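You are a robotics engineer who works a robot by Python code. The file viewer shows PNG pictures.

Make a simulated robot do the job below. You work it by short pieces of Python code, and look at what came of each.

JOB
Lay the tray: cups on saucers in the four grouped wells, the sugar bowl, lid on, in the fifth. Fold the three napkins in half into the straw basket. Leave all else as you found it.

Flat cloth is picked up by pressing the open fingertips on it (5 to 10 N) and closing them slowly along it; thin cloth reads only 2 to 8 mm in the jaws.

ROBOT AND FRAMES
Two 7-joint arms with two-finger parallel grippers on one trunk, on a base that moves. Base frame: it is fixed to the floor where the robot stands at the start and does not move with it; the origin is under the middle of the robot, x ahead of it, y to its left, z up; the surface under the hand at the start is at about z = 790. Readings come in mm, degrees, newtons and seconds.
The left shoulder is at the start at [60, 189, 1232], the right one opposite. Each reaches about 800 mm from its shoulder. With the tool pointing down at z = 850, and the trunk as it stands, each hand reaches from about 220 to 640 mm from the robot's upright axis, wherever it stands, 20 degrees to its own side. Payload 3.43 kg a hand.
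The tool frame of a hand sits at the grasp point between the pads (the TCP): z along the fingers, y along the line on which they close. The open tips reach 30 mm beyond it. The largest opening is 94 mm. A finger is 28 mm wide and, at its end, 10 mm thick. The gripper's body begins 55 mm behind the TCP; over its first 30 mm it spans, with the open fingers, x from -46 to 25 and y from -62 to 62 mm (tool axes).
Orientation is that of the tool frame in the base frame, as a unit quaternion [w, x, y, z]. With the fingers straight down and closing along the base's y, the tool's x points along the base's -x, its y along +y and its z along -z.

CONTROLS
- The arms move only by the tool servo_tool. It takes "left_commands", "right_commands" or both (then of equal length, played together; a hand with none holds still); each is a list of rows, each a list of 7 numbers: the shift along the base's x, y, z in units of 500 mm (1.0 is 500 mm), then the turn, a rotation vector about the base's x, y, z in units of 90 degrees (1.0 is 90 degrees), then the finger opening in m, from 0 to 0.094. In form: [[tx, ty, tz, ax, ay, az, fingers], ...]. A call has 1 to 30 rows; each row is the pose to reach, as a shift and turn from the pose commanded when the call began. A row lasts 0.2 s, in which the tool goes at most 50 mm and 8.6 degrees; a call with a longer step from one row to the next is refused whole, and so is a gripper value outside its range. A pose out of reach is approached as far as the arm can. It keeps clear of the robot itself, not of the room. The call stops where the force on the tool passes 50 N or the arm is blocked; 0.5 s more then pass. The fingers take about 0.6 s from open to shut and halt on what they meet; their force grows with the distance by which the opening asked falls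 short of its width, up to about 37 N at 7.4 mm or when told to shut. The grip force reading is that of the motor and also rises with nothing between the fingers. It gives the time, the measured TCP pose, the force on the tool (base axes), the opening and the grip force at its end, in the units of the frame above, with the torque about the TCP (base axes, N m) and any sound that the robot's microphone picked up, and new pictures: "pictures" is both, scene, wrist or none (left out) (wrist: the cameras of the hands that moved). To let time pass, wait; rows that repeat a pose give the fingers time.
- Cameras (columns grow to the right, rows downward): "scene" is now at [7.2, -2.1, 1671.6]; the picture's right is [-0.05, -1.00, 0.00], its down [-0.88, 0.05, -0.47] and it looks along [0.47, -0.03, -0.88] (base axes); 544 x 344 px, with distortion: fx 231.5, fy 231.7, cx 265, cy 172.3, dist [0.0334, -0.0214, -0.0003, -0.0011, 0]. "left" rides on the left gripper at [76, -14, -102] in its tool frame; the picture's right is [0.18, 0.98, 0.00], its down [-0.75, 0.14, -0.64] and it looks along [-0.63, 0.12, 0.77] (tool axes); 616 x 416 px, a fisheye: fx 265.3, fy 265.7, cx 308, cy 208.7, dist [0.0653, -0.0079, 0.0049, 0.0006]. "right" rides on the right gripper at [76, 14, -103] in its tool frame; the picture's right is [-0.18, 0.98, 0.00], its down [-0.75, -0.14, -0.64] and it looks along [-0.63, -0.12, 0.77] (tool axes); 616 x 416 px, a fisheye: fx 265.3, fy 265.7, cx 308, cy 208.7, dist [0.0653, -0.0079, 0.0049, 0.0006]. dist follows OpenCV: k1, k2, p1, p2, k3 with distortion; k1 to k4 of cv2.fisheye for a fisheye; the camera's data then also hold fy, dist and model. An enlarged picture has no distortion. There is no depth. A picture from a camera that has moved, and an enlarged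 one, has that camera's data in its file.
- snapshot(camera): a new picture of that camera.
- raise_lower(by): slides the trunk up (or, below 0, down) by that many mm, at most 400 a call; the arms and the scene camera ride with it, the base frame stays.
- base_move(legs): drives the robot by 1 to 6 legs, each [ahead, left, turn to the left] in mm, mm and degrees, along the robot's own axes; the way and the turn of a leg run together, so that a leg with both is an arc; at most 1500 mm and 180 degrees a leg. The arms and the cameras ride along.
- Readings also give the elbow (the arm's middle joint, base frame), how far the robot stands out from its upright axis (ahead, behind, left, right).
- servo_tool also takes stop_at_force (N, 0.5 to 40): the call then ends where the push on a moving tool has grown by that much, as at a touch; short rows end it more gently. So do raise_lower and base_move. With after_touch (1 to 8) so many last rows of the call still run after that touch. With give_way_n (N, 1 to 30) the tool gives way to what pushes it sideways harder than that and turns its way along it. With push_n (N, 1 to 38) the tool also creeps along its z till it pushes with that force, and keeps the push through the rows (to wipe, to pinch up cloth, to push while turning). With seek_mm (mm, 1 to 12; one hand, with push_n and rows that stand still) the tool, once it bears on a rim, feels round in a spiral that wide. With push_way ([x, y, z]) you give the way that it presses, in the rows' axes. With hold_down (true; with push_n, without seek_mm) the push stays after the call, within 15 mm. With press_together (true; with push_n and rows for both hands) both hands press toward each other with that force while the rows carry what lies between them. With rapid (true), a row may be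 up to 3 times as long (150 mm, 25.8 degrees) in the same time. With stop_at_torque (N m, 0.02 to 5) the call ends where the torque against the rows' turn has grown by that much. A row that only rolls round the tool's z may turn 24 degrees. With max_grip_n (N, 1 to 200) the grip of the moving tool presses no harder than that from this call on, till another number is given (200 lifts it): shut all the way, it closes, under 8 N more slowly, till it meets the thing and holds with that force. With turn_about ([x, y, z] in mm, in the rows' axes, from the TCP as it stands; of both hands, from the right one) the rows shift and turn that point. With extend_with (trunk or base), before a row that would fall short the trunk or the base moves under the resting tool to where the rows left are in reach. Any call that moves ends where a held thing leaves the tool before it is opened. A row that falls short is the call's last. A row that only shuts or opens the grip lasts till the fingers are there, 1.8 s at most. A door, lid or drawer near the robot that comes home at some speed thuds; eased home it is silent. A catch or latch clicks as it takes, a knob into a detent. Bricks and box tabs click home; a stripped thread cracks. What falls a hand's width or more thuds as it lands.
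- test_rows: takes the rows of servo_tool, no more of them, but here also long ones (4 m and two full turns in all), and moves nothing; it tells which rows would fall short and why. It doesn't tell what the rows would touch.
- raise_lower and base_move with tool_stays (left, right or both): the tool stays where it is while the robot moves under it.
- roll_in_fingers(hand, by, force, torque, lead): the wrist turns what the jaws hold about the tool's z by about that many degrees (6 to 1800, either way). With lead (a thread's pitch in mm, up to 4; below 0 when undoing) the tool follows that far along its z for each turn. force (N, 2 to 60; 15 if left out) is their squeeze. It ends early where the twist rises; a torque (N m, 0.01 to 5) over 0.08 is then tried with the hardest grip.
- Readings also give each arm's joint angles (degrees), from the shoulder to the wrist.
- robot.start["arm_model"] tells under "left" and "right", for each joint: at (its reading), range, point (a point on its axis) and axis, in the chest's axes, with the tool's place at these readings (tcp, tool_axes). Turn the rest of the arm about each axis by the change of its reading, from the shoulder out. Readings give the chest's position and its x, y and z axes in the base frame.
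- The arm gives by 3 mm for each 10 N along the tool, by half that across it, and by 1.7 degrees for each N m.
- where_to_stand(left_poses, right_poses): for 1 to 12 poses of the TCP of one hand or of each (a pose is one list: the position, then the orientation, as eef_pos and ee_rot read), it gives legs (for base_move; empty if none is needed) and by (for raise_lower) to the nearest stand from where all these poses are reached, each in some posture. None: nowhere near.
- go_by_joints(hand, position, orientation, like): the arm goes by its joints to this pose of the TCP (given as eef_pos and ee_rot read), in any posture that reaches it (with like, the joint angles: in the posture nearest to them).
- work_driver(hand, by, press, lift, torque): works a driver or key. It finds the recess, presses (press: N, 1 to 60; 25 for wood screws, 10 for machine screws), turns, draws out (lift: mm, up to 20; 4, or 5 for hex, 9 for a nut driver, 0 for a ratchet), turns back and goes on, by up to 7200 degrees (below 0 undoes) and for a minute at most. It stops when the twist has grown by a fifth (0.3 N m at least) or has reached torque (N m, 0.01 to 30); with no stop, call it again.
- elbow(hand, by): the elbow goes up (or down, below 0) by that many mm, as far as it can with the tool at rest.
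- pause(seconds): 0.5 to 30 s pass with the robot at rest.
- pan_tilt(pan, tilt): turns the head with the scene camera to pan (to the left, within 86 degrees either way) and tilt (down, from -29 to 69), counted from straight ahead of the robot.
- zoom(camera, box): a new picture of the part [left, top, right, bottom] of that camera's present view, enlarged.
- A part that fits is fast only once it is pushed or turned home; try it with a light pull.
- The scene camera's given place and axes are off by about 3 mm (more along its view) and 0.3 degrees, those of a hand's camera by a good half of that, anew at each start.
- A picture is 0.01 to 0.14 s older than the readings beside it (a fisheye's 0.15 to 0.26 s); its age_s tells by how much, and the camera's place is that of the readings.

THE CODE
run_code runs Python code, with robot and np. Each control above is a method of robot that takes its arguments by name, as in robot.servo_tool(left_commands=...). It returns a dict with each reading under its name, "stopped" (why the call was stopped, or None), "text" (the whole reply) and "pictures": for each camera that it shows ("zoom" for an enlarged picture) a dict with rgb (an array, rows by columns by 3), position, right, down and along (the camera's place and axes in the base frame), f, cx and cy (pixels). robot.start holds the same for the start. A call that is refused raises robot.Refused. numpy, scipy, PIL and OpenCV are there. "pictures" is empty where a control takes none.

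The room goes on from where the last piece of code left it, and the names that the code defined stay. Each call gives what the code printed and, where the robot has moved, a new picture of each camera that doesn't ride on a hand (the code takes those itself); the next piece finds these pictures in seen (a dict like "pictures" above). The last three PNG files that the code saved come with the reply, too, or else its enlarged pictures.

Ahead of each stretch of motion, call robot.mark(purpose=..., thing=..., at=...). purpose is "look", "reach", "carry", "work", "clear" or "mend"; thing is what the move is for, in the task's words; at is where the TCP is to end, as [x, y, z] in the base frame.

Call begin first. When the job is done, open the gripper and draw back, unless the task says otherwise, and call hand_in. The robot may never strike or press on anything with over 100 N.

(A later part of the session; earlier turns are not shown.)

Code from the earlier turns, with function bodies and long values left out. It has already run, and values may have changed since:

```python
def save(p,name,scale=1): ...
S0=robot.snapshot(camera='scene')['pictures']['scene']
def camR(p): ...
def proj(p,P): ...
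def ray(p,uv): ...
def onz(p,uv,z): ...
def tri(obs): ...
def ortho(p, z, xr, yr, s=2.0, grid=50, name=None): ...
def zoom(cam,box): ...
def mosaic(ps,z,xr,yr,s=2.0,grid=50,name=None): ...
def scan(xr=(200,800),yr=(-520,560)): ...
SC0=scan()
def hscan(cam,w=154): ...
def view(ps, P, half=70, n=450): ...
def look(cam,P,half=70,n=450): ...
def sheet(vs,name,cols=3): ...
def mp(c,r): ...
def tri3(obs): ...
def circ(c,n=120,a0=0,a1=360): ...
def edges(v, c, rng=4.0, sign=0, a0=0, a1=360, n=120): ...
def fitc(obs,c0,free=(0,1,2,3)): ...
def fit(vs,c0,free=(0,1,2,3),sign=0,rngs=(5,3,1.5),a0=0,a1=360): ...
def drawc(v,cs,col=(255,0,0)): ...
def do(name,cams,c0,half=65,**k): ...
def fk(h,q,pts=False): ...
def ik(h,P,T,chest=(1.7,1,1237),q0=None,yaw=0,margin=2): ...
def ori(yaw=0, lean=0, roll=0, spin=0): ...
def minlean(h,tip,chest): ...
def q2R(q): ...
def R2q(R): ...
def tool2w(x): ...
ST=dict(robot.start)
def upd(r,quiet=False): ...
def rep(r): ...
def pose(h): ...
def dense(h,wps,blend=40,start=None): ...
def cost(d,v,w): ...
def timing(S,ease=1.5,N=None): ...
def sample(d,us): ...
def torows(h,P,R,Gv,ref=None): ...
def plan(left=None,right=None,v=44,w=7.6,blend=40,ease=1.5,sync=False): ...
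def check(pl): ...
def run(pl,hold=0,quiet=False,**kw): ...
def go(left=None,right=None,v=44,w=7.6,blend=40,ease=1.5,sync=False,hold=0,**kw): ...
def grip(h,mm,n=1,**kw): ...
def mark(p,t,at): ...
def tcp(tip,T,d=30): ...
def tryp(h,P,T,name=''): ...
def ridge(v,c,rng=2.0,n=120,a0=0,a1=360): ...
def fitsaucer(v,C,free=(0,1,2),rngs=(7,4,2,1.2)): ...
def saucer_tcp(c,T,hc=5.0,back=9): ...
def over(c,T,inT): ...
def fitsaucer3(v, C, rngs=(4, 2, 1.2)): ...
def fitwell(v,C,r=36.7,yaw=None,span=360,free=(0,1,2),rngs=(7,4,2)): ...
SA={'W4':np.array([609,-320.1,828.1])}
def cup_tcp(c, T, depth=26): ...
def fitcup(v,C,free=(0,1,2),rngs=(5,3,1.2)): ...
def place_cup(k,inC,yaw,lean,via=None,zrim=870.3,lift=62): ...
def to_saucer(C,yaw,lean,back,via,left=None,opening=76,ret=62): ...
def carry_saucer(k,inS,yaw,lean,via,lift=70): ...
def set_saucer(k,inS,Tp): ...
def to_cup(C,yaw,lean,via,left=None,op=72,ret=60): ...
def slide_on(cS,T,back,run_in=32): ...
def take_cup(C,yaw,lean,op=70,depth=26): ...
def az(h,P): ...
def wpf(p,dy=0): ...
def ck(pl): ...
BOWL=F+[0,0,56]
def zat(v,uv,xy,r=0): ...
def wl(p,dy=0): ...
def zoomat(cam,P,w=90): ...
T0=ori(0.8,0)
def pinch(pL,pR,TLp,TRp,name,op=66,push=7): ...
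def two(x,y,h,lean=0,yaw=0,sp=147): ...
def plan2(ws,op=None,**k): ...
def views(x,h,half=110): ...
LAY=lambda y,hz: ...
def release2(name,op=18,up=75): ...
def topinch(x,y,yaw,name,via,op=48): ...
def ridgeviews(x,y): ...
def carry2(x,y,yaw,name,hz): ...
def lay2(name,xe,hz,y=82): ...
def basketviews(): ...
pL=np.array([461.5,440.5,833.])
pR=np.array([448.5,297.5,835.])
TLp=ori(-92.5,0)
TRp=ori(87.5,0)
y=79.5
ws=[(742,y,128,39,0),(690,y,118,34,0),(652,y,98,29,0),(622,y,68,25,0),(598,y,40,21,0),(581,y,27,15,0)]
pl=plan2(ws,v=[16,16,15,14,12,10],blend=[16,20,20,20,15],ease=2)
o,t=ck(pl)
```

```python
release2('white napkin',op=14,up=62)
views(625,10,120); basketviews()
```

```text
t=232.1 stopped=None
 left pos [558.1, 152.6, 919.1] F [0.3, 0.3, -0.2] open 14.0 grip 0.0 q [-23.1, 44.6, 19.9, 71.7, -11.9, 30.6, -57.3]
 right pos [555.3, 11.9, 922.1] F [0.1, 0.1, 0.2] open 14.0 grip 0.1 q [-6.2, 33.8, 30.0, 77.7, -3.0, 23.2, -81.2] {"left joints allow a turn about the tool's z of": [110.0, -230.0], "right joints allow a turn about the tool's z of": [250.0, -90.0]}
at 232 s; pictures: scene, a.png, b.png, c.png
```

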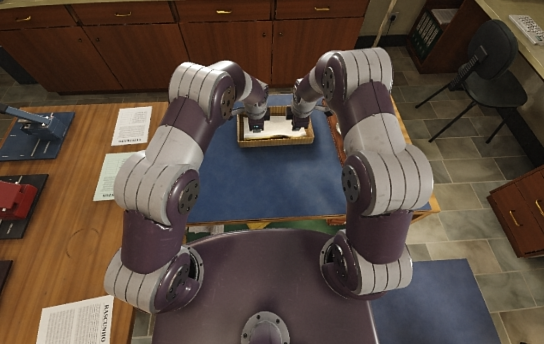

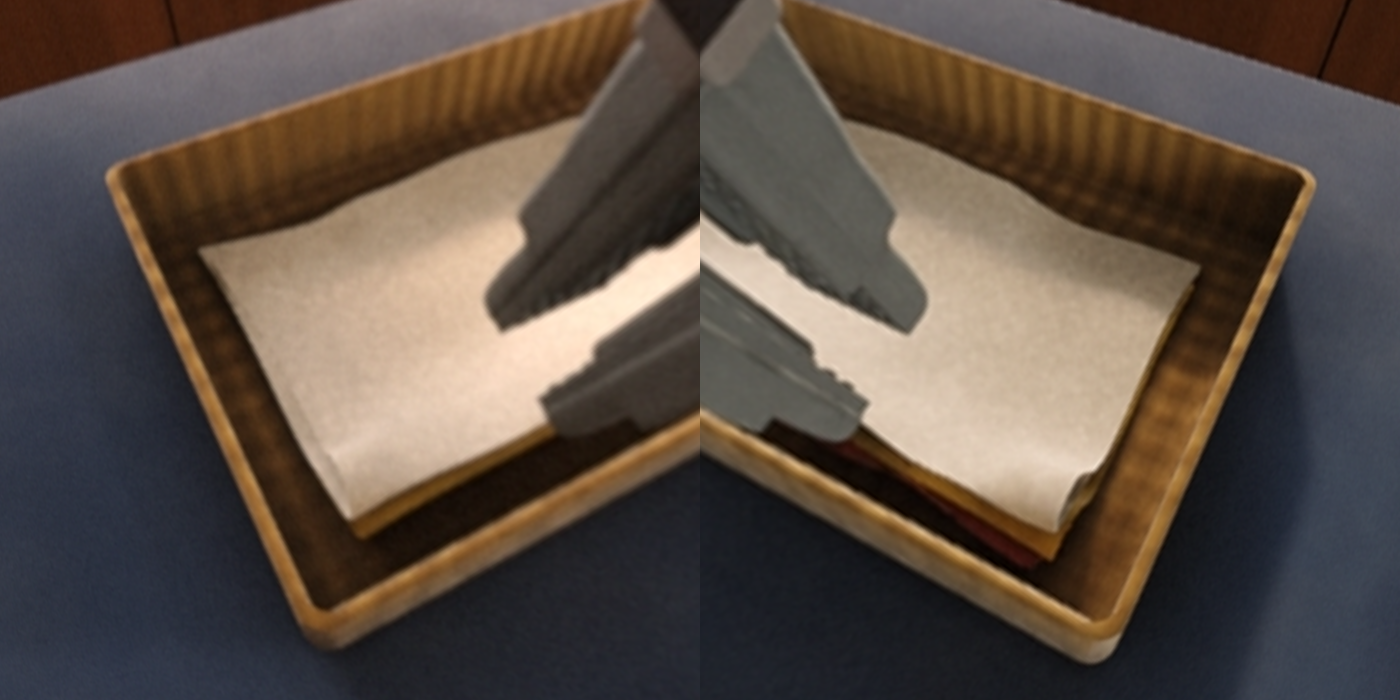

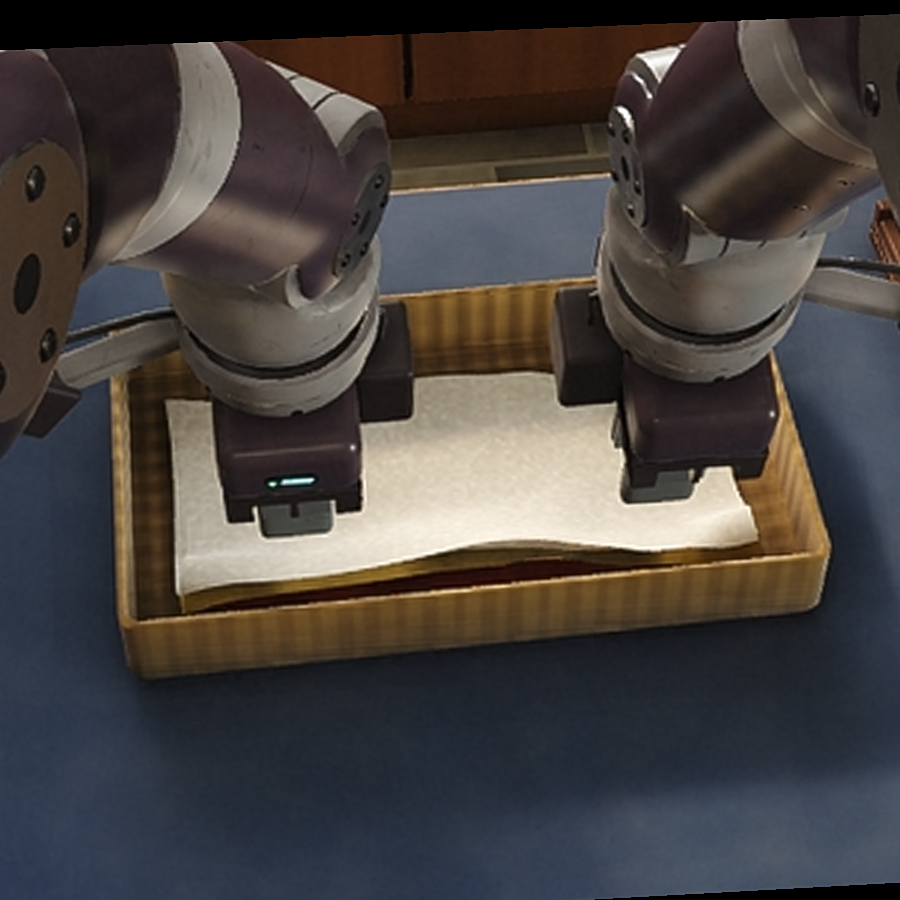

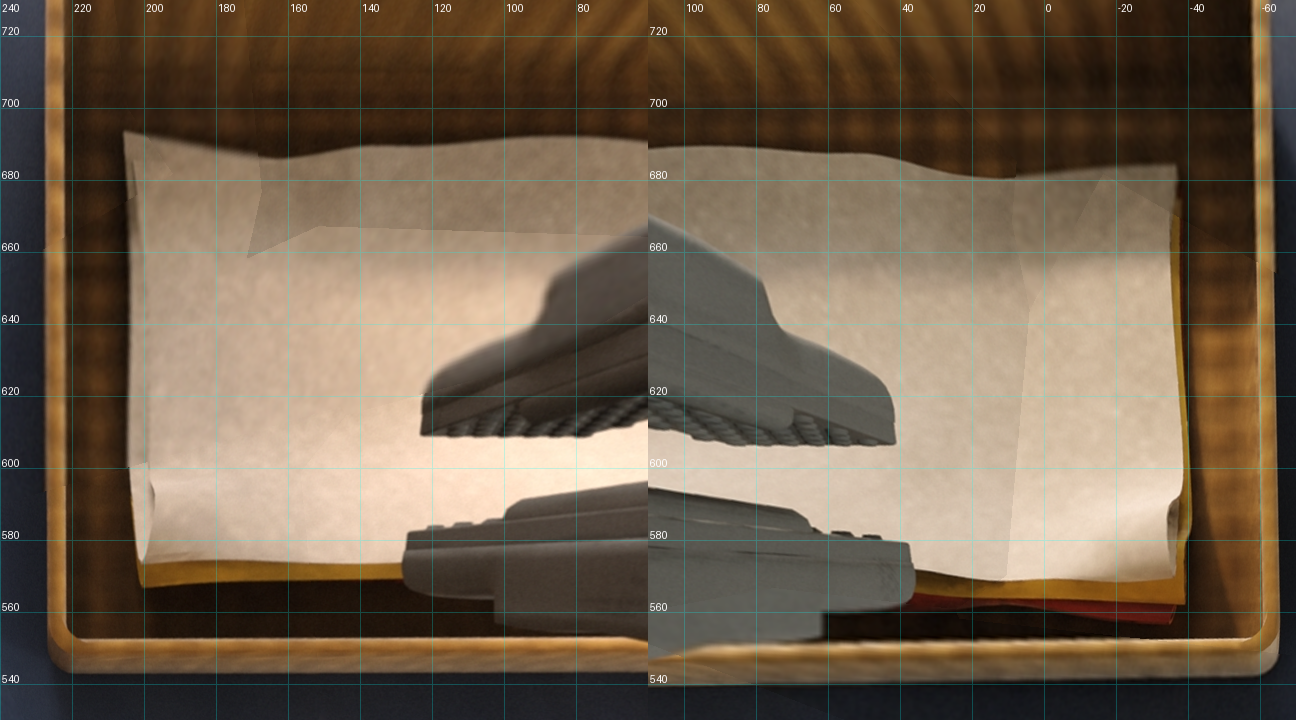

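```python
T1=ori(-90,0); GB1=np.array([546,82,849.])
mark('reach','straw basket',GB1)
pl=plan(left=[([548,100,912],ori(-90,3),20),(GB1+[0,0,42],T1,20)],right=[([470,-70,965],ori(55,5),60),([370,-130,985],ori(0,0),94)],blend={'left':20,'right':60})
o,t=ck(pl); print(t); assert o
print(np.round(np.linalg.norm((pl['left'][0]-pl['right'][0])[:,:2],axis=1)))
run(pl)
HL=hscan('left',205); save(mosaic(HL,847,(500,620),(20,200),6,grid=10),'a.png')
```

```text
every row is in reach
[144. 156. 169. 183. 198. 212. 220. 228. 237. 247. 255. 264. 272. 276.]
t=235.4 stopped=None
 left pos [545.9, 82.0, 891.6] F [1.6, 1.2, -0.4] open 19.8 grip 0.0 q [-27.9, 65.6, 6.9, 51.6, 0.4, 56.2, -62.1]
 right pos [370.1, -130.1, 984.4] F [0.3, 0.4, -0.1] open 92.9 grip 0.0 q [16.8, 6.7, 33.0, 107.3, 0.1, 33.2, -16.8] {"left joints allow a turn about the tool's z of": [110.0, -230.0], "right joints allow a turn about the tool's z of": [190.0, -150.0]}
at 235 s; pictures: scene, a.png
```

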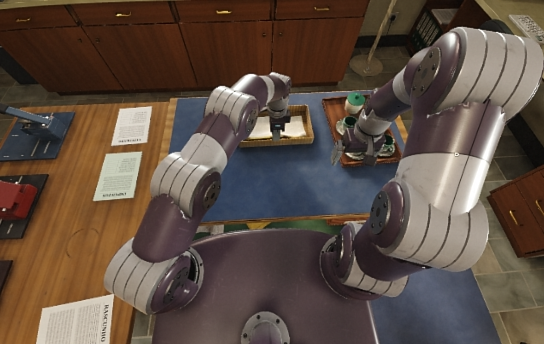

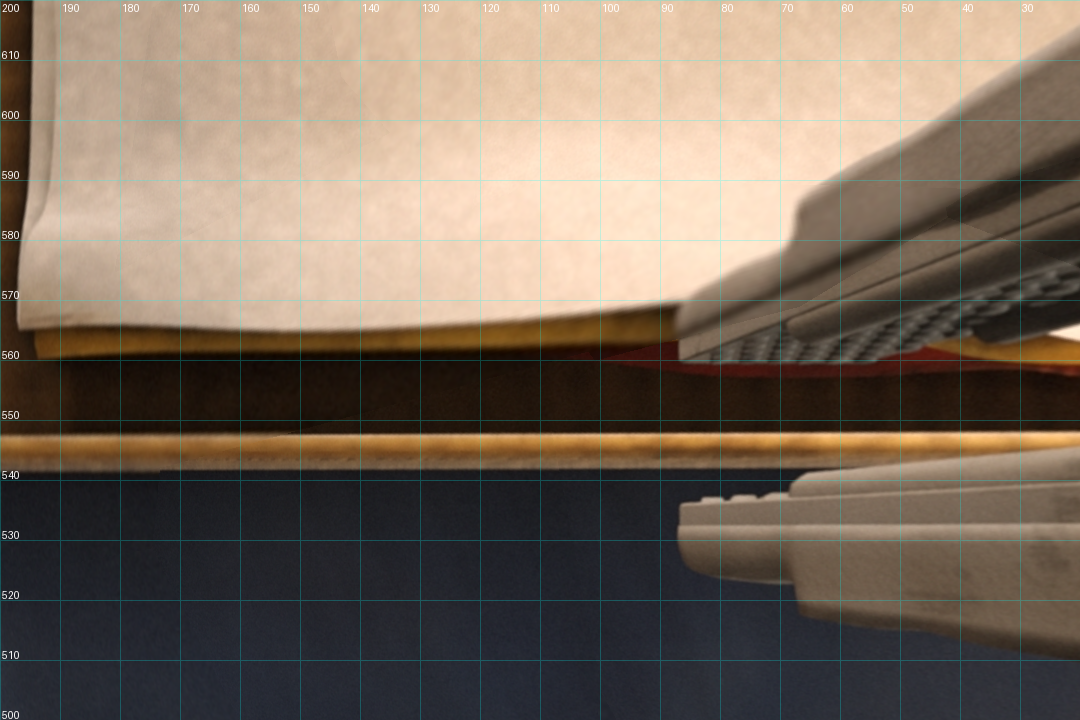

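```python
GB1=np.array([545.7,82,851.]); mark('reach','straw basket',GB1)
go(left=[(GB1+[0,0,25],T1,16.5),(GB1,T1,16.5)],v=14,blend=5,ease=1,quiet=True)
grip('left',0,max_grip_n=200)
assert 6<ST['left_opening']<10
GB0=np.array([580.7,273.3,851.]); T0=ori(0.8,0)
mark('carry','straw basket',GB0)
pl=plan(left=[(GB1+[0,4,30],T1),(GB1+[10,97,30],ori(-46,0)),(GB0+[0,0,28],T0),(GB0+[0,0,10],T0)],v=[14,22,22,12],w=5.5,blend=[14,60,12],ease=2); o,t=ck(pl); print(t); assert o
run(pl,quiet=True)
go(left=[(GB0+[0,0,-7],T0)],v=3.5,ease=0.5,stop_at_force=3)
print(ST['left_moment'])
save(robot.snapshot(camera='left')['pictures']['left'],'a.png',1.6)
```

```text
t=237.2 stopped=None
 left pos [545.4, 81.9, 850.6] F [1.5, 1.8, 0.5] open 3.2 grip 36.9 q [-28.1, 72.8, 3.0, 52.2, -0.3, 52.0, -61.5]
 right pos [370.1, -129.7, 985.3] F [0.0, 0.3, 0.4] open 92.9 grip 0.1 q [16.8, 5.2, 36.3, 105.1, 0.0, 33.5, -16.9] {'left_mean force': [1.5, 1.21, -0.14], 'right_mean force': [-0.02, 0.22, 0.17], "left joints allow a turn about the tool's z of": [110.0, -230.0]}
Traceback (most recent call last):
  File "code91", line 5, in <module>
    assert 6<ST['left_opening']<10
           ^^^^^^^^^^^^^^^^^^^^^^^
AssertionError
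at 237 s; pictures: scene
```

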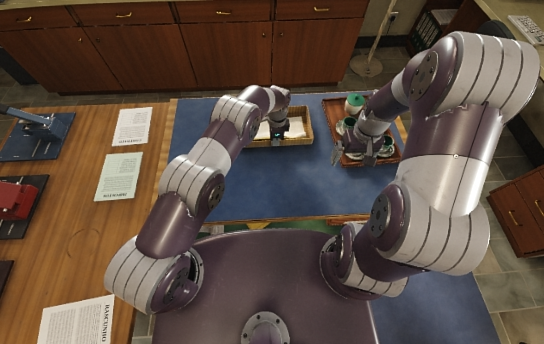

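```python
a=look('left',[546,85,838],40,700); b=look('scene',[546,82,835],60,700); sheet([a,b],'a.png',2)
```

```text
at 237 s; pictures: a.png
```

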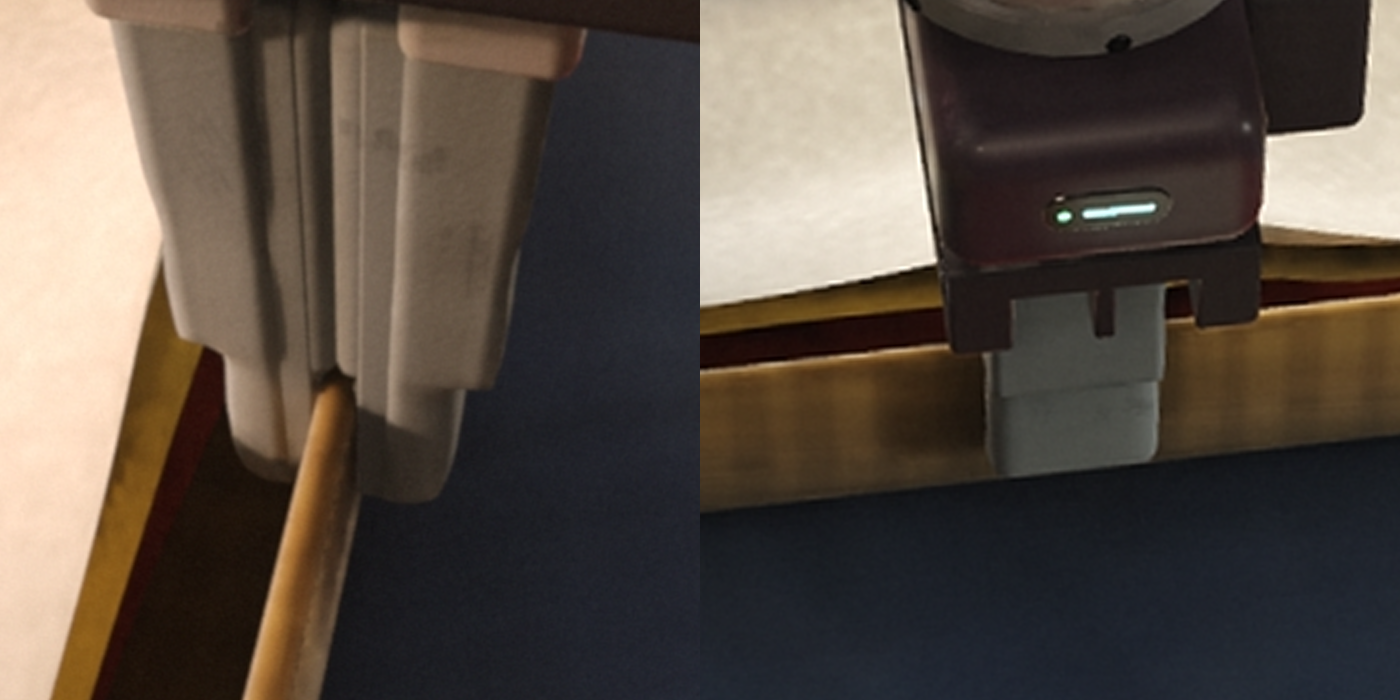

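```python
GB0=np.array([580.7,273.3,851.]); T0=ori(0.8,0)
mark('carry','straw basket',GB0)
pl=plan(left=[(GB1+[0,4,28],T1),(GB1+[10,97,30],ori(-46,0)),(GB0+[0,0,28],T0),(GB0+[0,0,12],T0)],v=[12,20,20,12],w=5,blend=[14,60,12],ease=2); o,t=ck(pl); print(t); assert o
run(pl)
print(ST['left_moment'])
go(left=[(GB0+[0,0,-7],T0)],v=3.5,ease=0.5,stop_at_force=3)
print(ST['left_moment'])
save(robot.snapshot(camera='left')['pictures']['left'],'a.png',1.6)
```

```text
every row is in reach
t=242.4 stopped=None
 left pos [581.4, 272.8, 862.6] F [-0.9, 0.5, 1.1] open 3.2 grip 37.3 q [-7.4, 63.6, 8.2, 61.8, 0.0, 46.3, 8.1]
 right pos [370.3, -129.9, 985.2] F [-0.4, 0.1, 0.5] open 92.9 grip 0.1 q [16.9, 5.2, 36.3, 105.2, 0.1, 33.5, -17.1] {"left joints allow a turn about the tool's z of": [180.0, -160.0]}
[-0.21, -0.1, 0.0]
t=244.1 stopped=stopped in row 6 (left hand): the force on the tool changed by as much as was asked; the commanded pose now lies on the row's line, as far along as the tool got
 left pos [581.2, 273.9, 850.6] F [0.1, 0.2, -0.4] open 3.2 grip 37.3 q [-7.5, 65.0, 8.6, 61.1, -0.5, 45.1, 8.5]
 right pos [370.2, -129.9, 985.2] F [0.0, -0.1, 0.3] open 92.9 grip 0.0 q [16.9, 5.3, 36.3, 105.1, 0.1, 33.5, -17.1] {"left joints allow a turn about the tool's z of": [180.0, -160.0], 'stopped in row 6 (left hand)': "the force on the tool changed by as much as was asked; the commanded pose now lies on the row's line, as far along as the tool got"}
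[0.09, -0.2, 0.01]
at 244 s; pictures: scene, a.png
```

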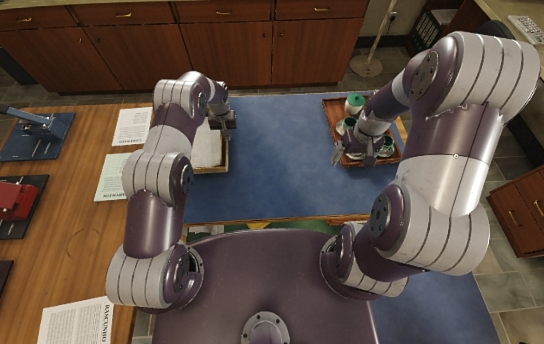

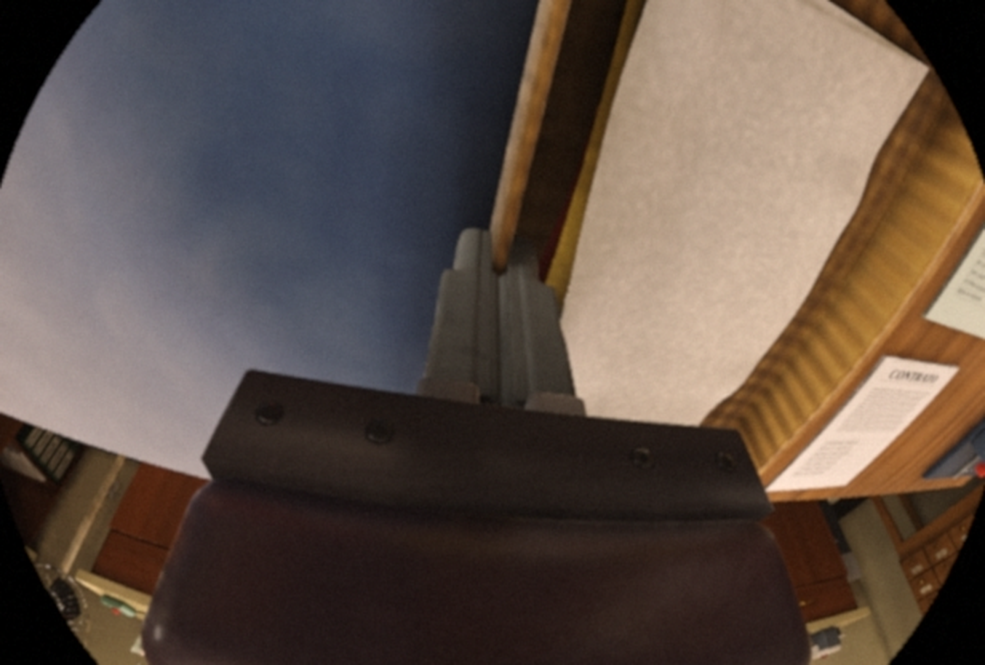

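```python
mark('clear','straw basket',[350,600,990])
grip('left',16)
PL,TL=pose('left')
pl=plan(left=[(PL+[0,0,55],TL,16),([500,380,965],ori(4,0),70),([350,600,990],ori(15,0),94)],blend=[18,80],v=[20,40,40]); o,t=ck(pl); print(t); assert o
run(pl)
SC2=scan((230,850),(-450,520))
mosaic(SC2,848,(400,760),(240,480),3,grid=20,name='m1.png');
save(look('scene',[610,-270,840],220,1000),'b.png')
ims=[]
for k in ('W1','W2','W3','W4'):
    vv=look('right',SA[k]+[0,0,12],70,500); c,tl,e=fitsaucer3(vv,SA[k],rngs=(4,2,1.2)); print(k,SA[k],c,tl,e); ims.append(vv)
ims.append(look('scene',BOWL+[0,0,-15],70,500)); ims.append(look('left',[580,357,820],170,500))
sheet(ims,'c.png',3)
```

```text
t=244.9 stopped=None
 left pos [580.8, 273.7, 850.6] F [0.0, -0.2, -0.1] open 16.2 grip 0.1 q [-7.5, 64.9, 8.6, 61.2, -0.4, 45.1, 8.4]
 right pos [370.2, -129.9, 985.2] F [-0.2, 0.2, 0.2] open 92.9 grip 0.1 q [16.9, 5.3, 36.3, 105.1, 0.1, 33.5, -17.1] {'left_mean force': [0.04, -0.15, 0.28], 'right_mean force': [-0.05, -0.03, 0.26], "left joints allow a turn about the tool's z of": [180.0, -160.0]}
every row is in reach
t=248.3 stopped=None
 left pos [349.6, 600.3, 990.0] F [-0.5, -0.5, 0.6] open 93.2 grip 0.2 q [41.9, 22.6, 18.2, 100.9, -0.1, 38.2, -26.9]
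 right pos [370.2, -129.9, 985.2] F [-0.1, 0.1, 0.3] open 92.9 grip 0.0 q [17.1, 5.6, 36.3, 104.8, 0.2, 33.6, -17.3] {"left joints allow a turn about the tool's z of": [140.0, -200.0]}
W1 [ 499.  -224.3  827.9] [ 498.4 -221.7  831.5] [0.3 0.4] 0.08
W2 [ 506.1 -328.6  828.1] [ 515.2 -337.1  817.8] [-2.3 -0. ] 0.07
W3 [ 601.7 -216.1  828.4] [ 602.7 -213.4  830.4] [-0.9 -0.4] 0.07
W4 [ 609.  -320.1  828.1] [ 564.9 -297.7  865.4] [5.1 0.7] 0.0
at 248 s; pictures: scene, m1.png, b.png, c.png
```

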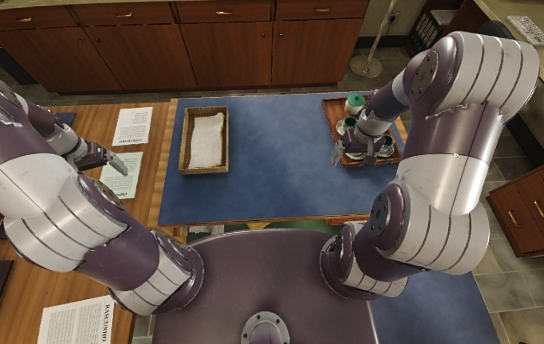

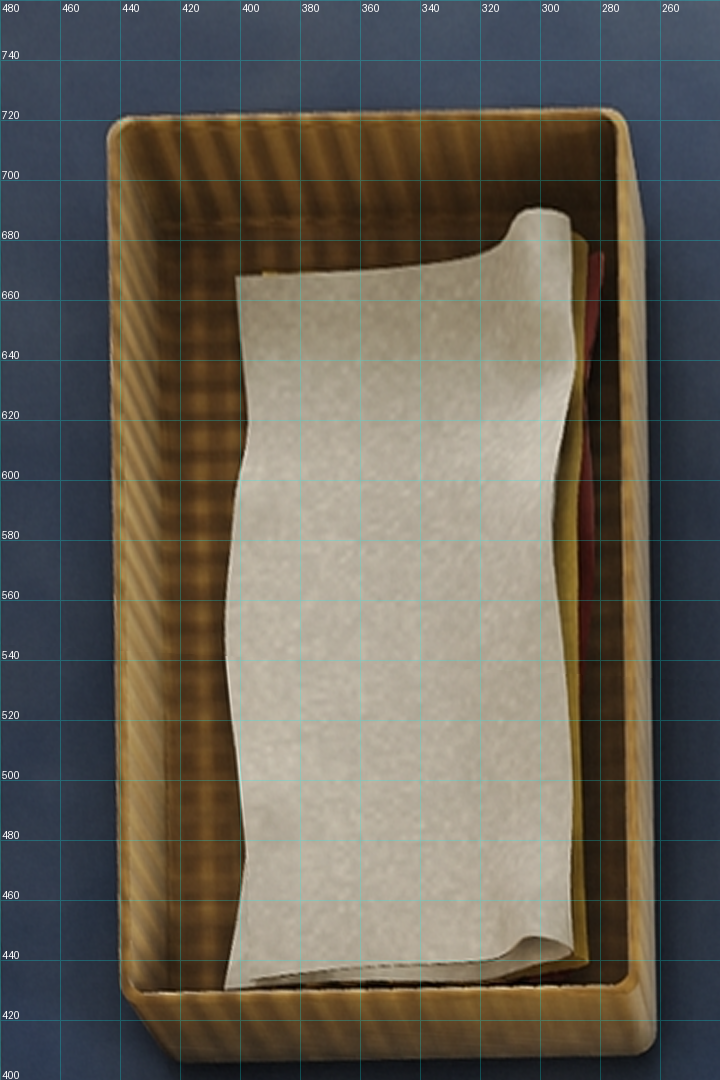

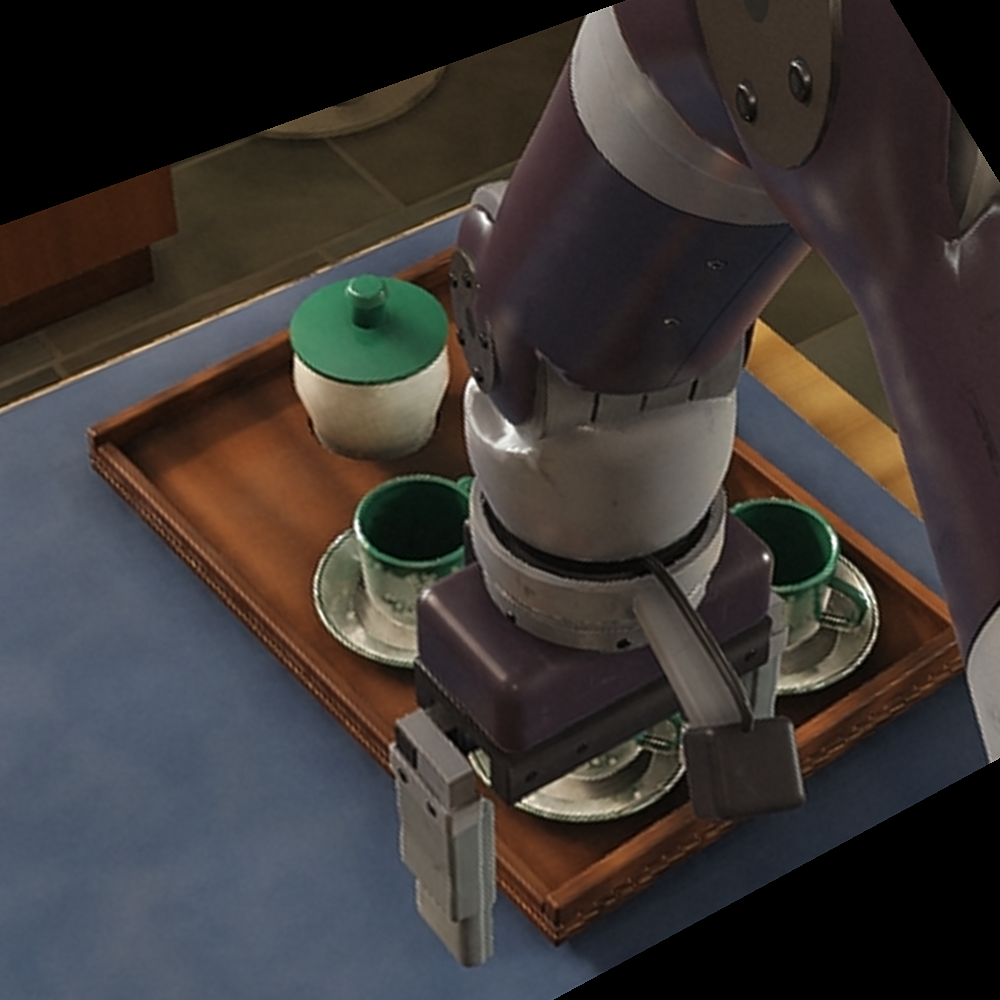

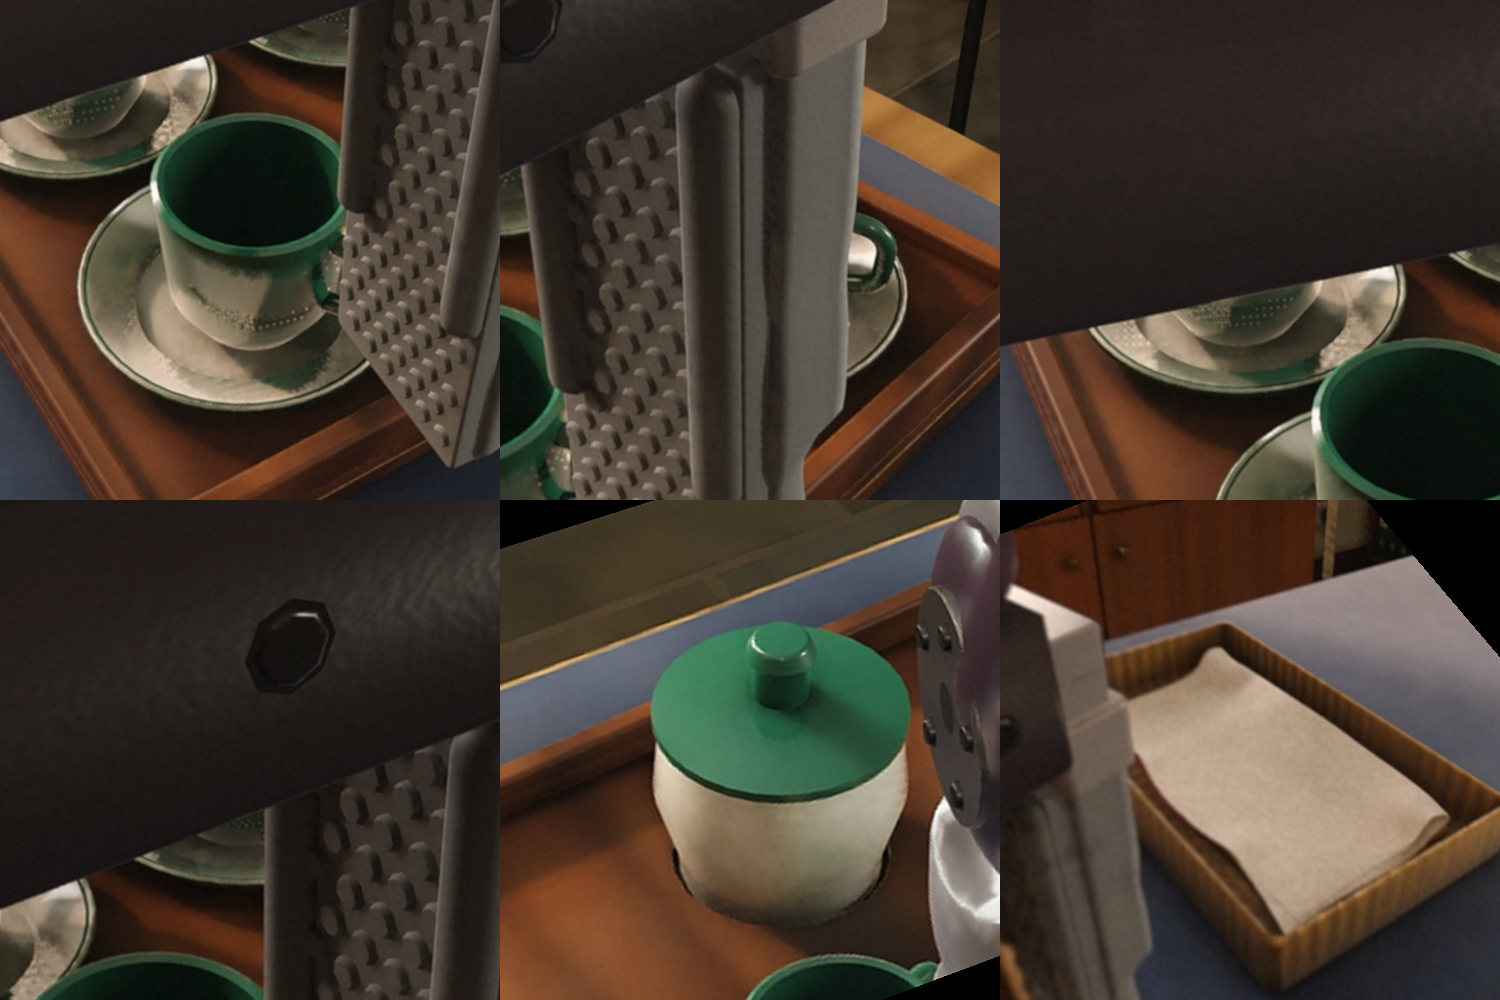

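```python
a=mosaic(SC0,812,(400,800),(-450,-120),2,grid=50); b=mosaic(SC2,812,(400,800),(-450,-120),2,grid=50)
sheet([a,b],'a.png',2)
S1=robot.snapshot(camera='scene')['pictures']['scene']
sheet([ortho(S0,804,(-100,850),(480,1100),0.8),ortho(S1,804,(-100,850),(480,1100),0.8)],'b.png',2)
save(look('left',[600,-270,840],170,800),'c.png')
```

```text
at 248 s; pictures: a.png, b.png, c.png
```

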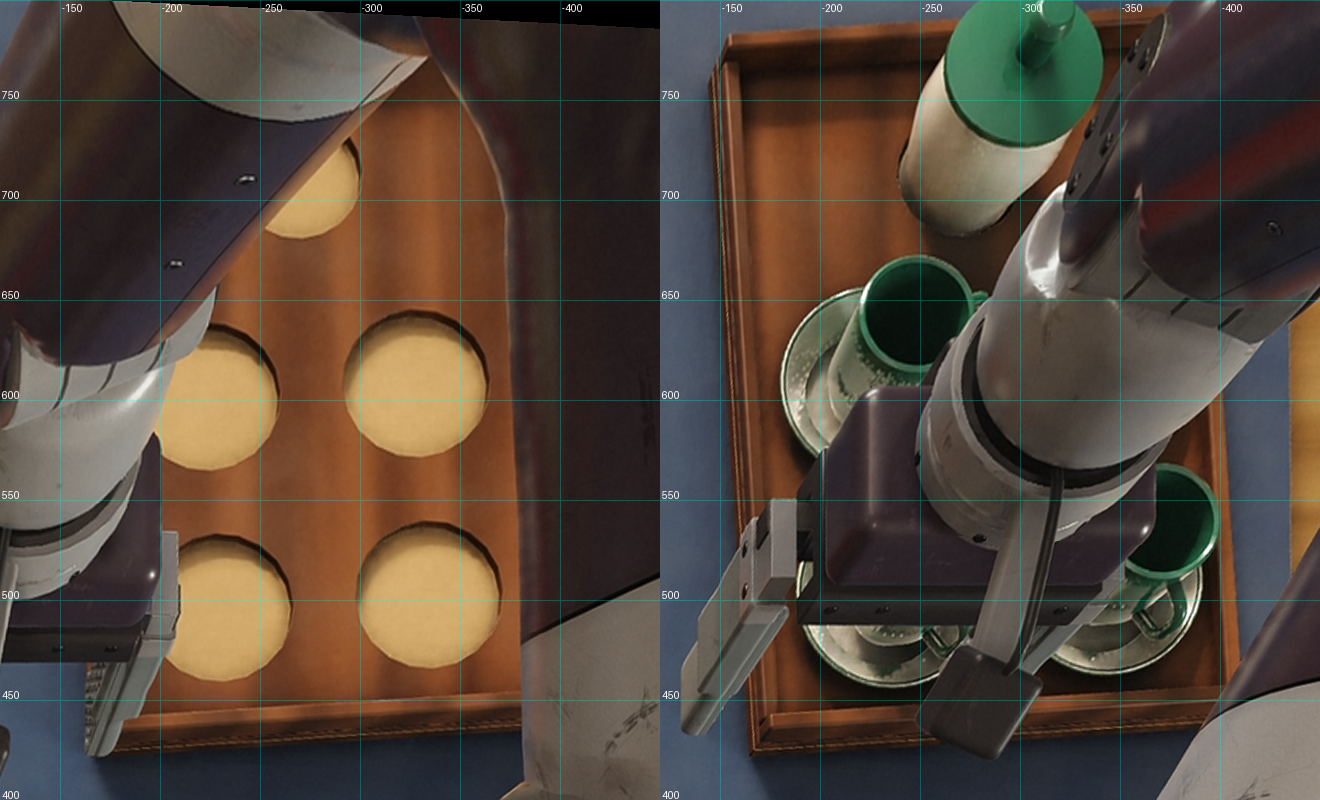

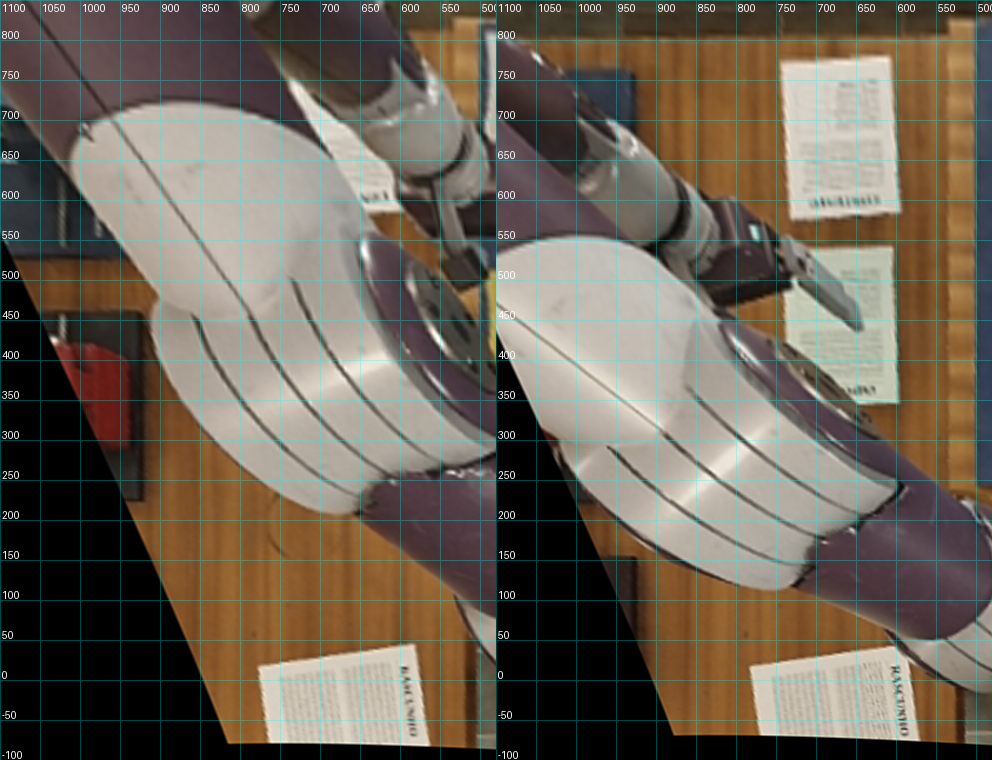

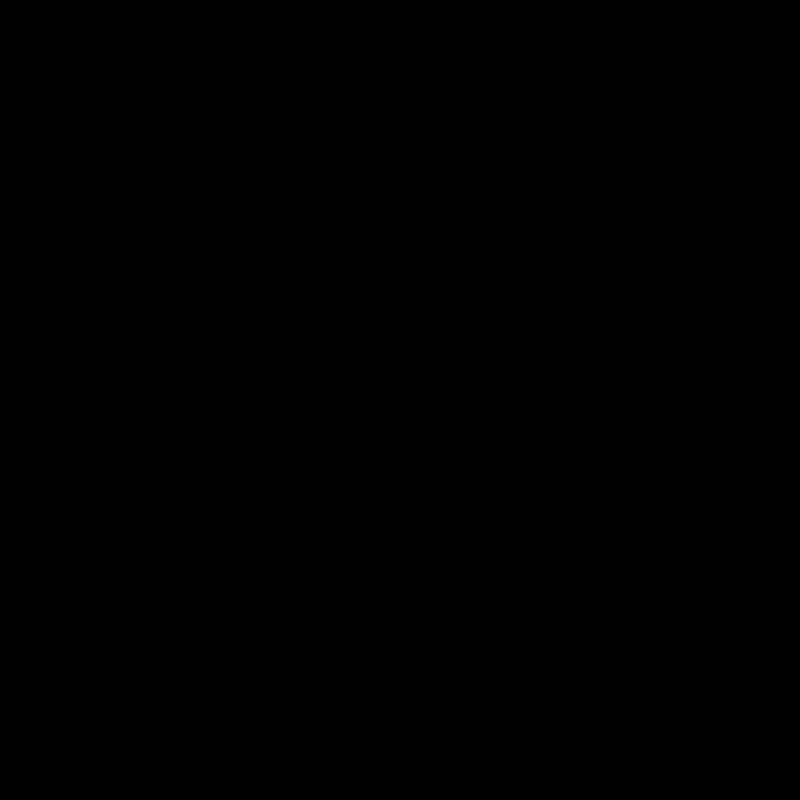

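Request:
hand_in()

```text
Handed in.
```

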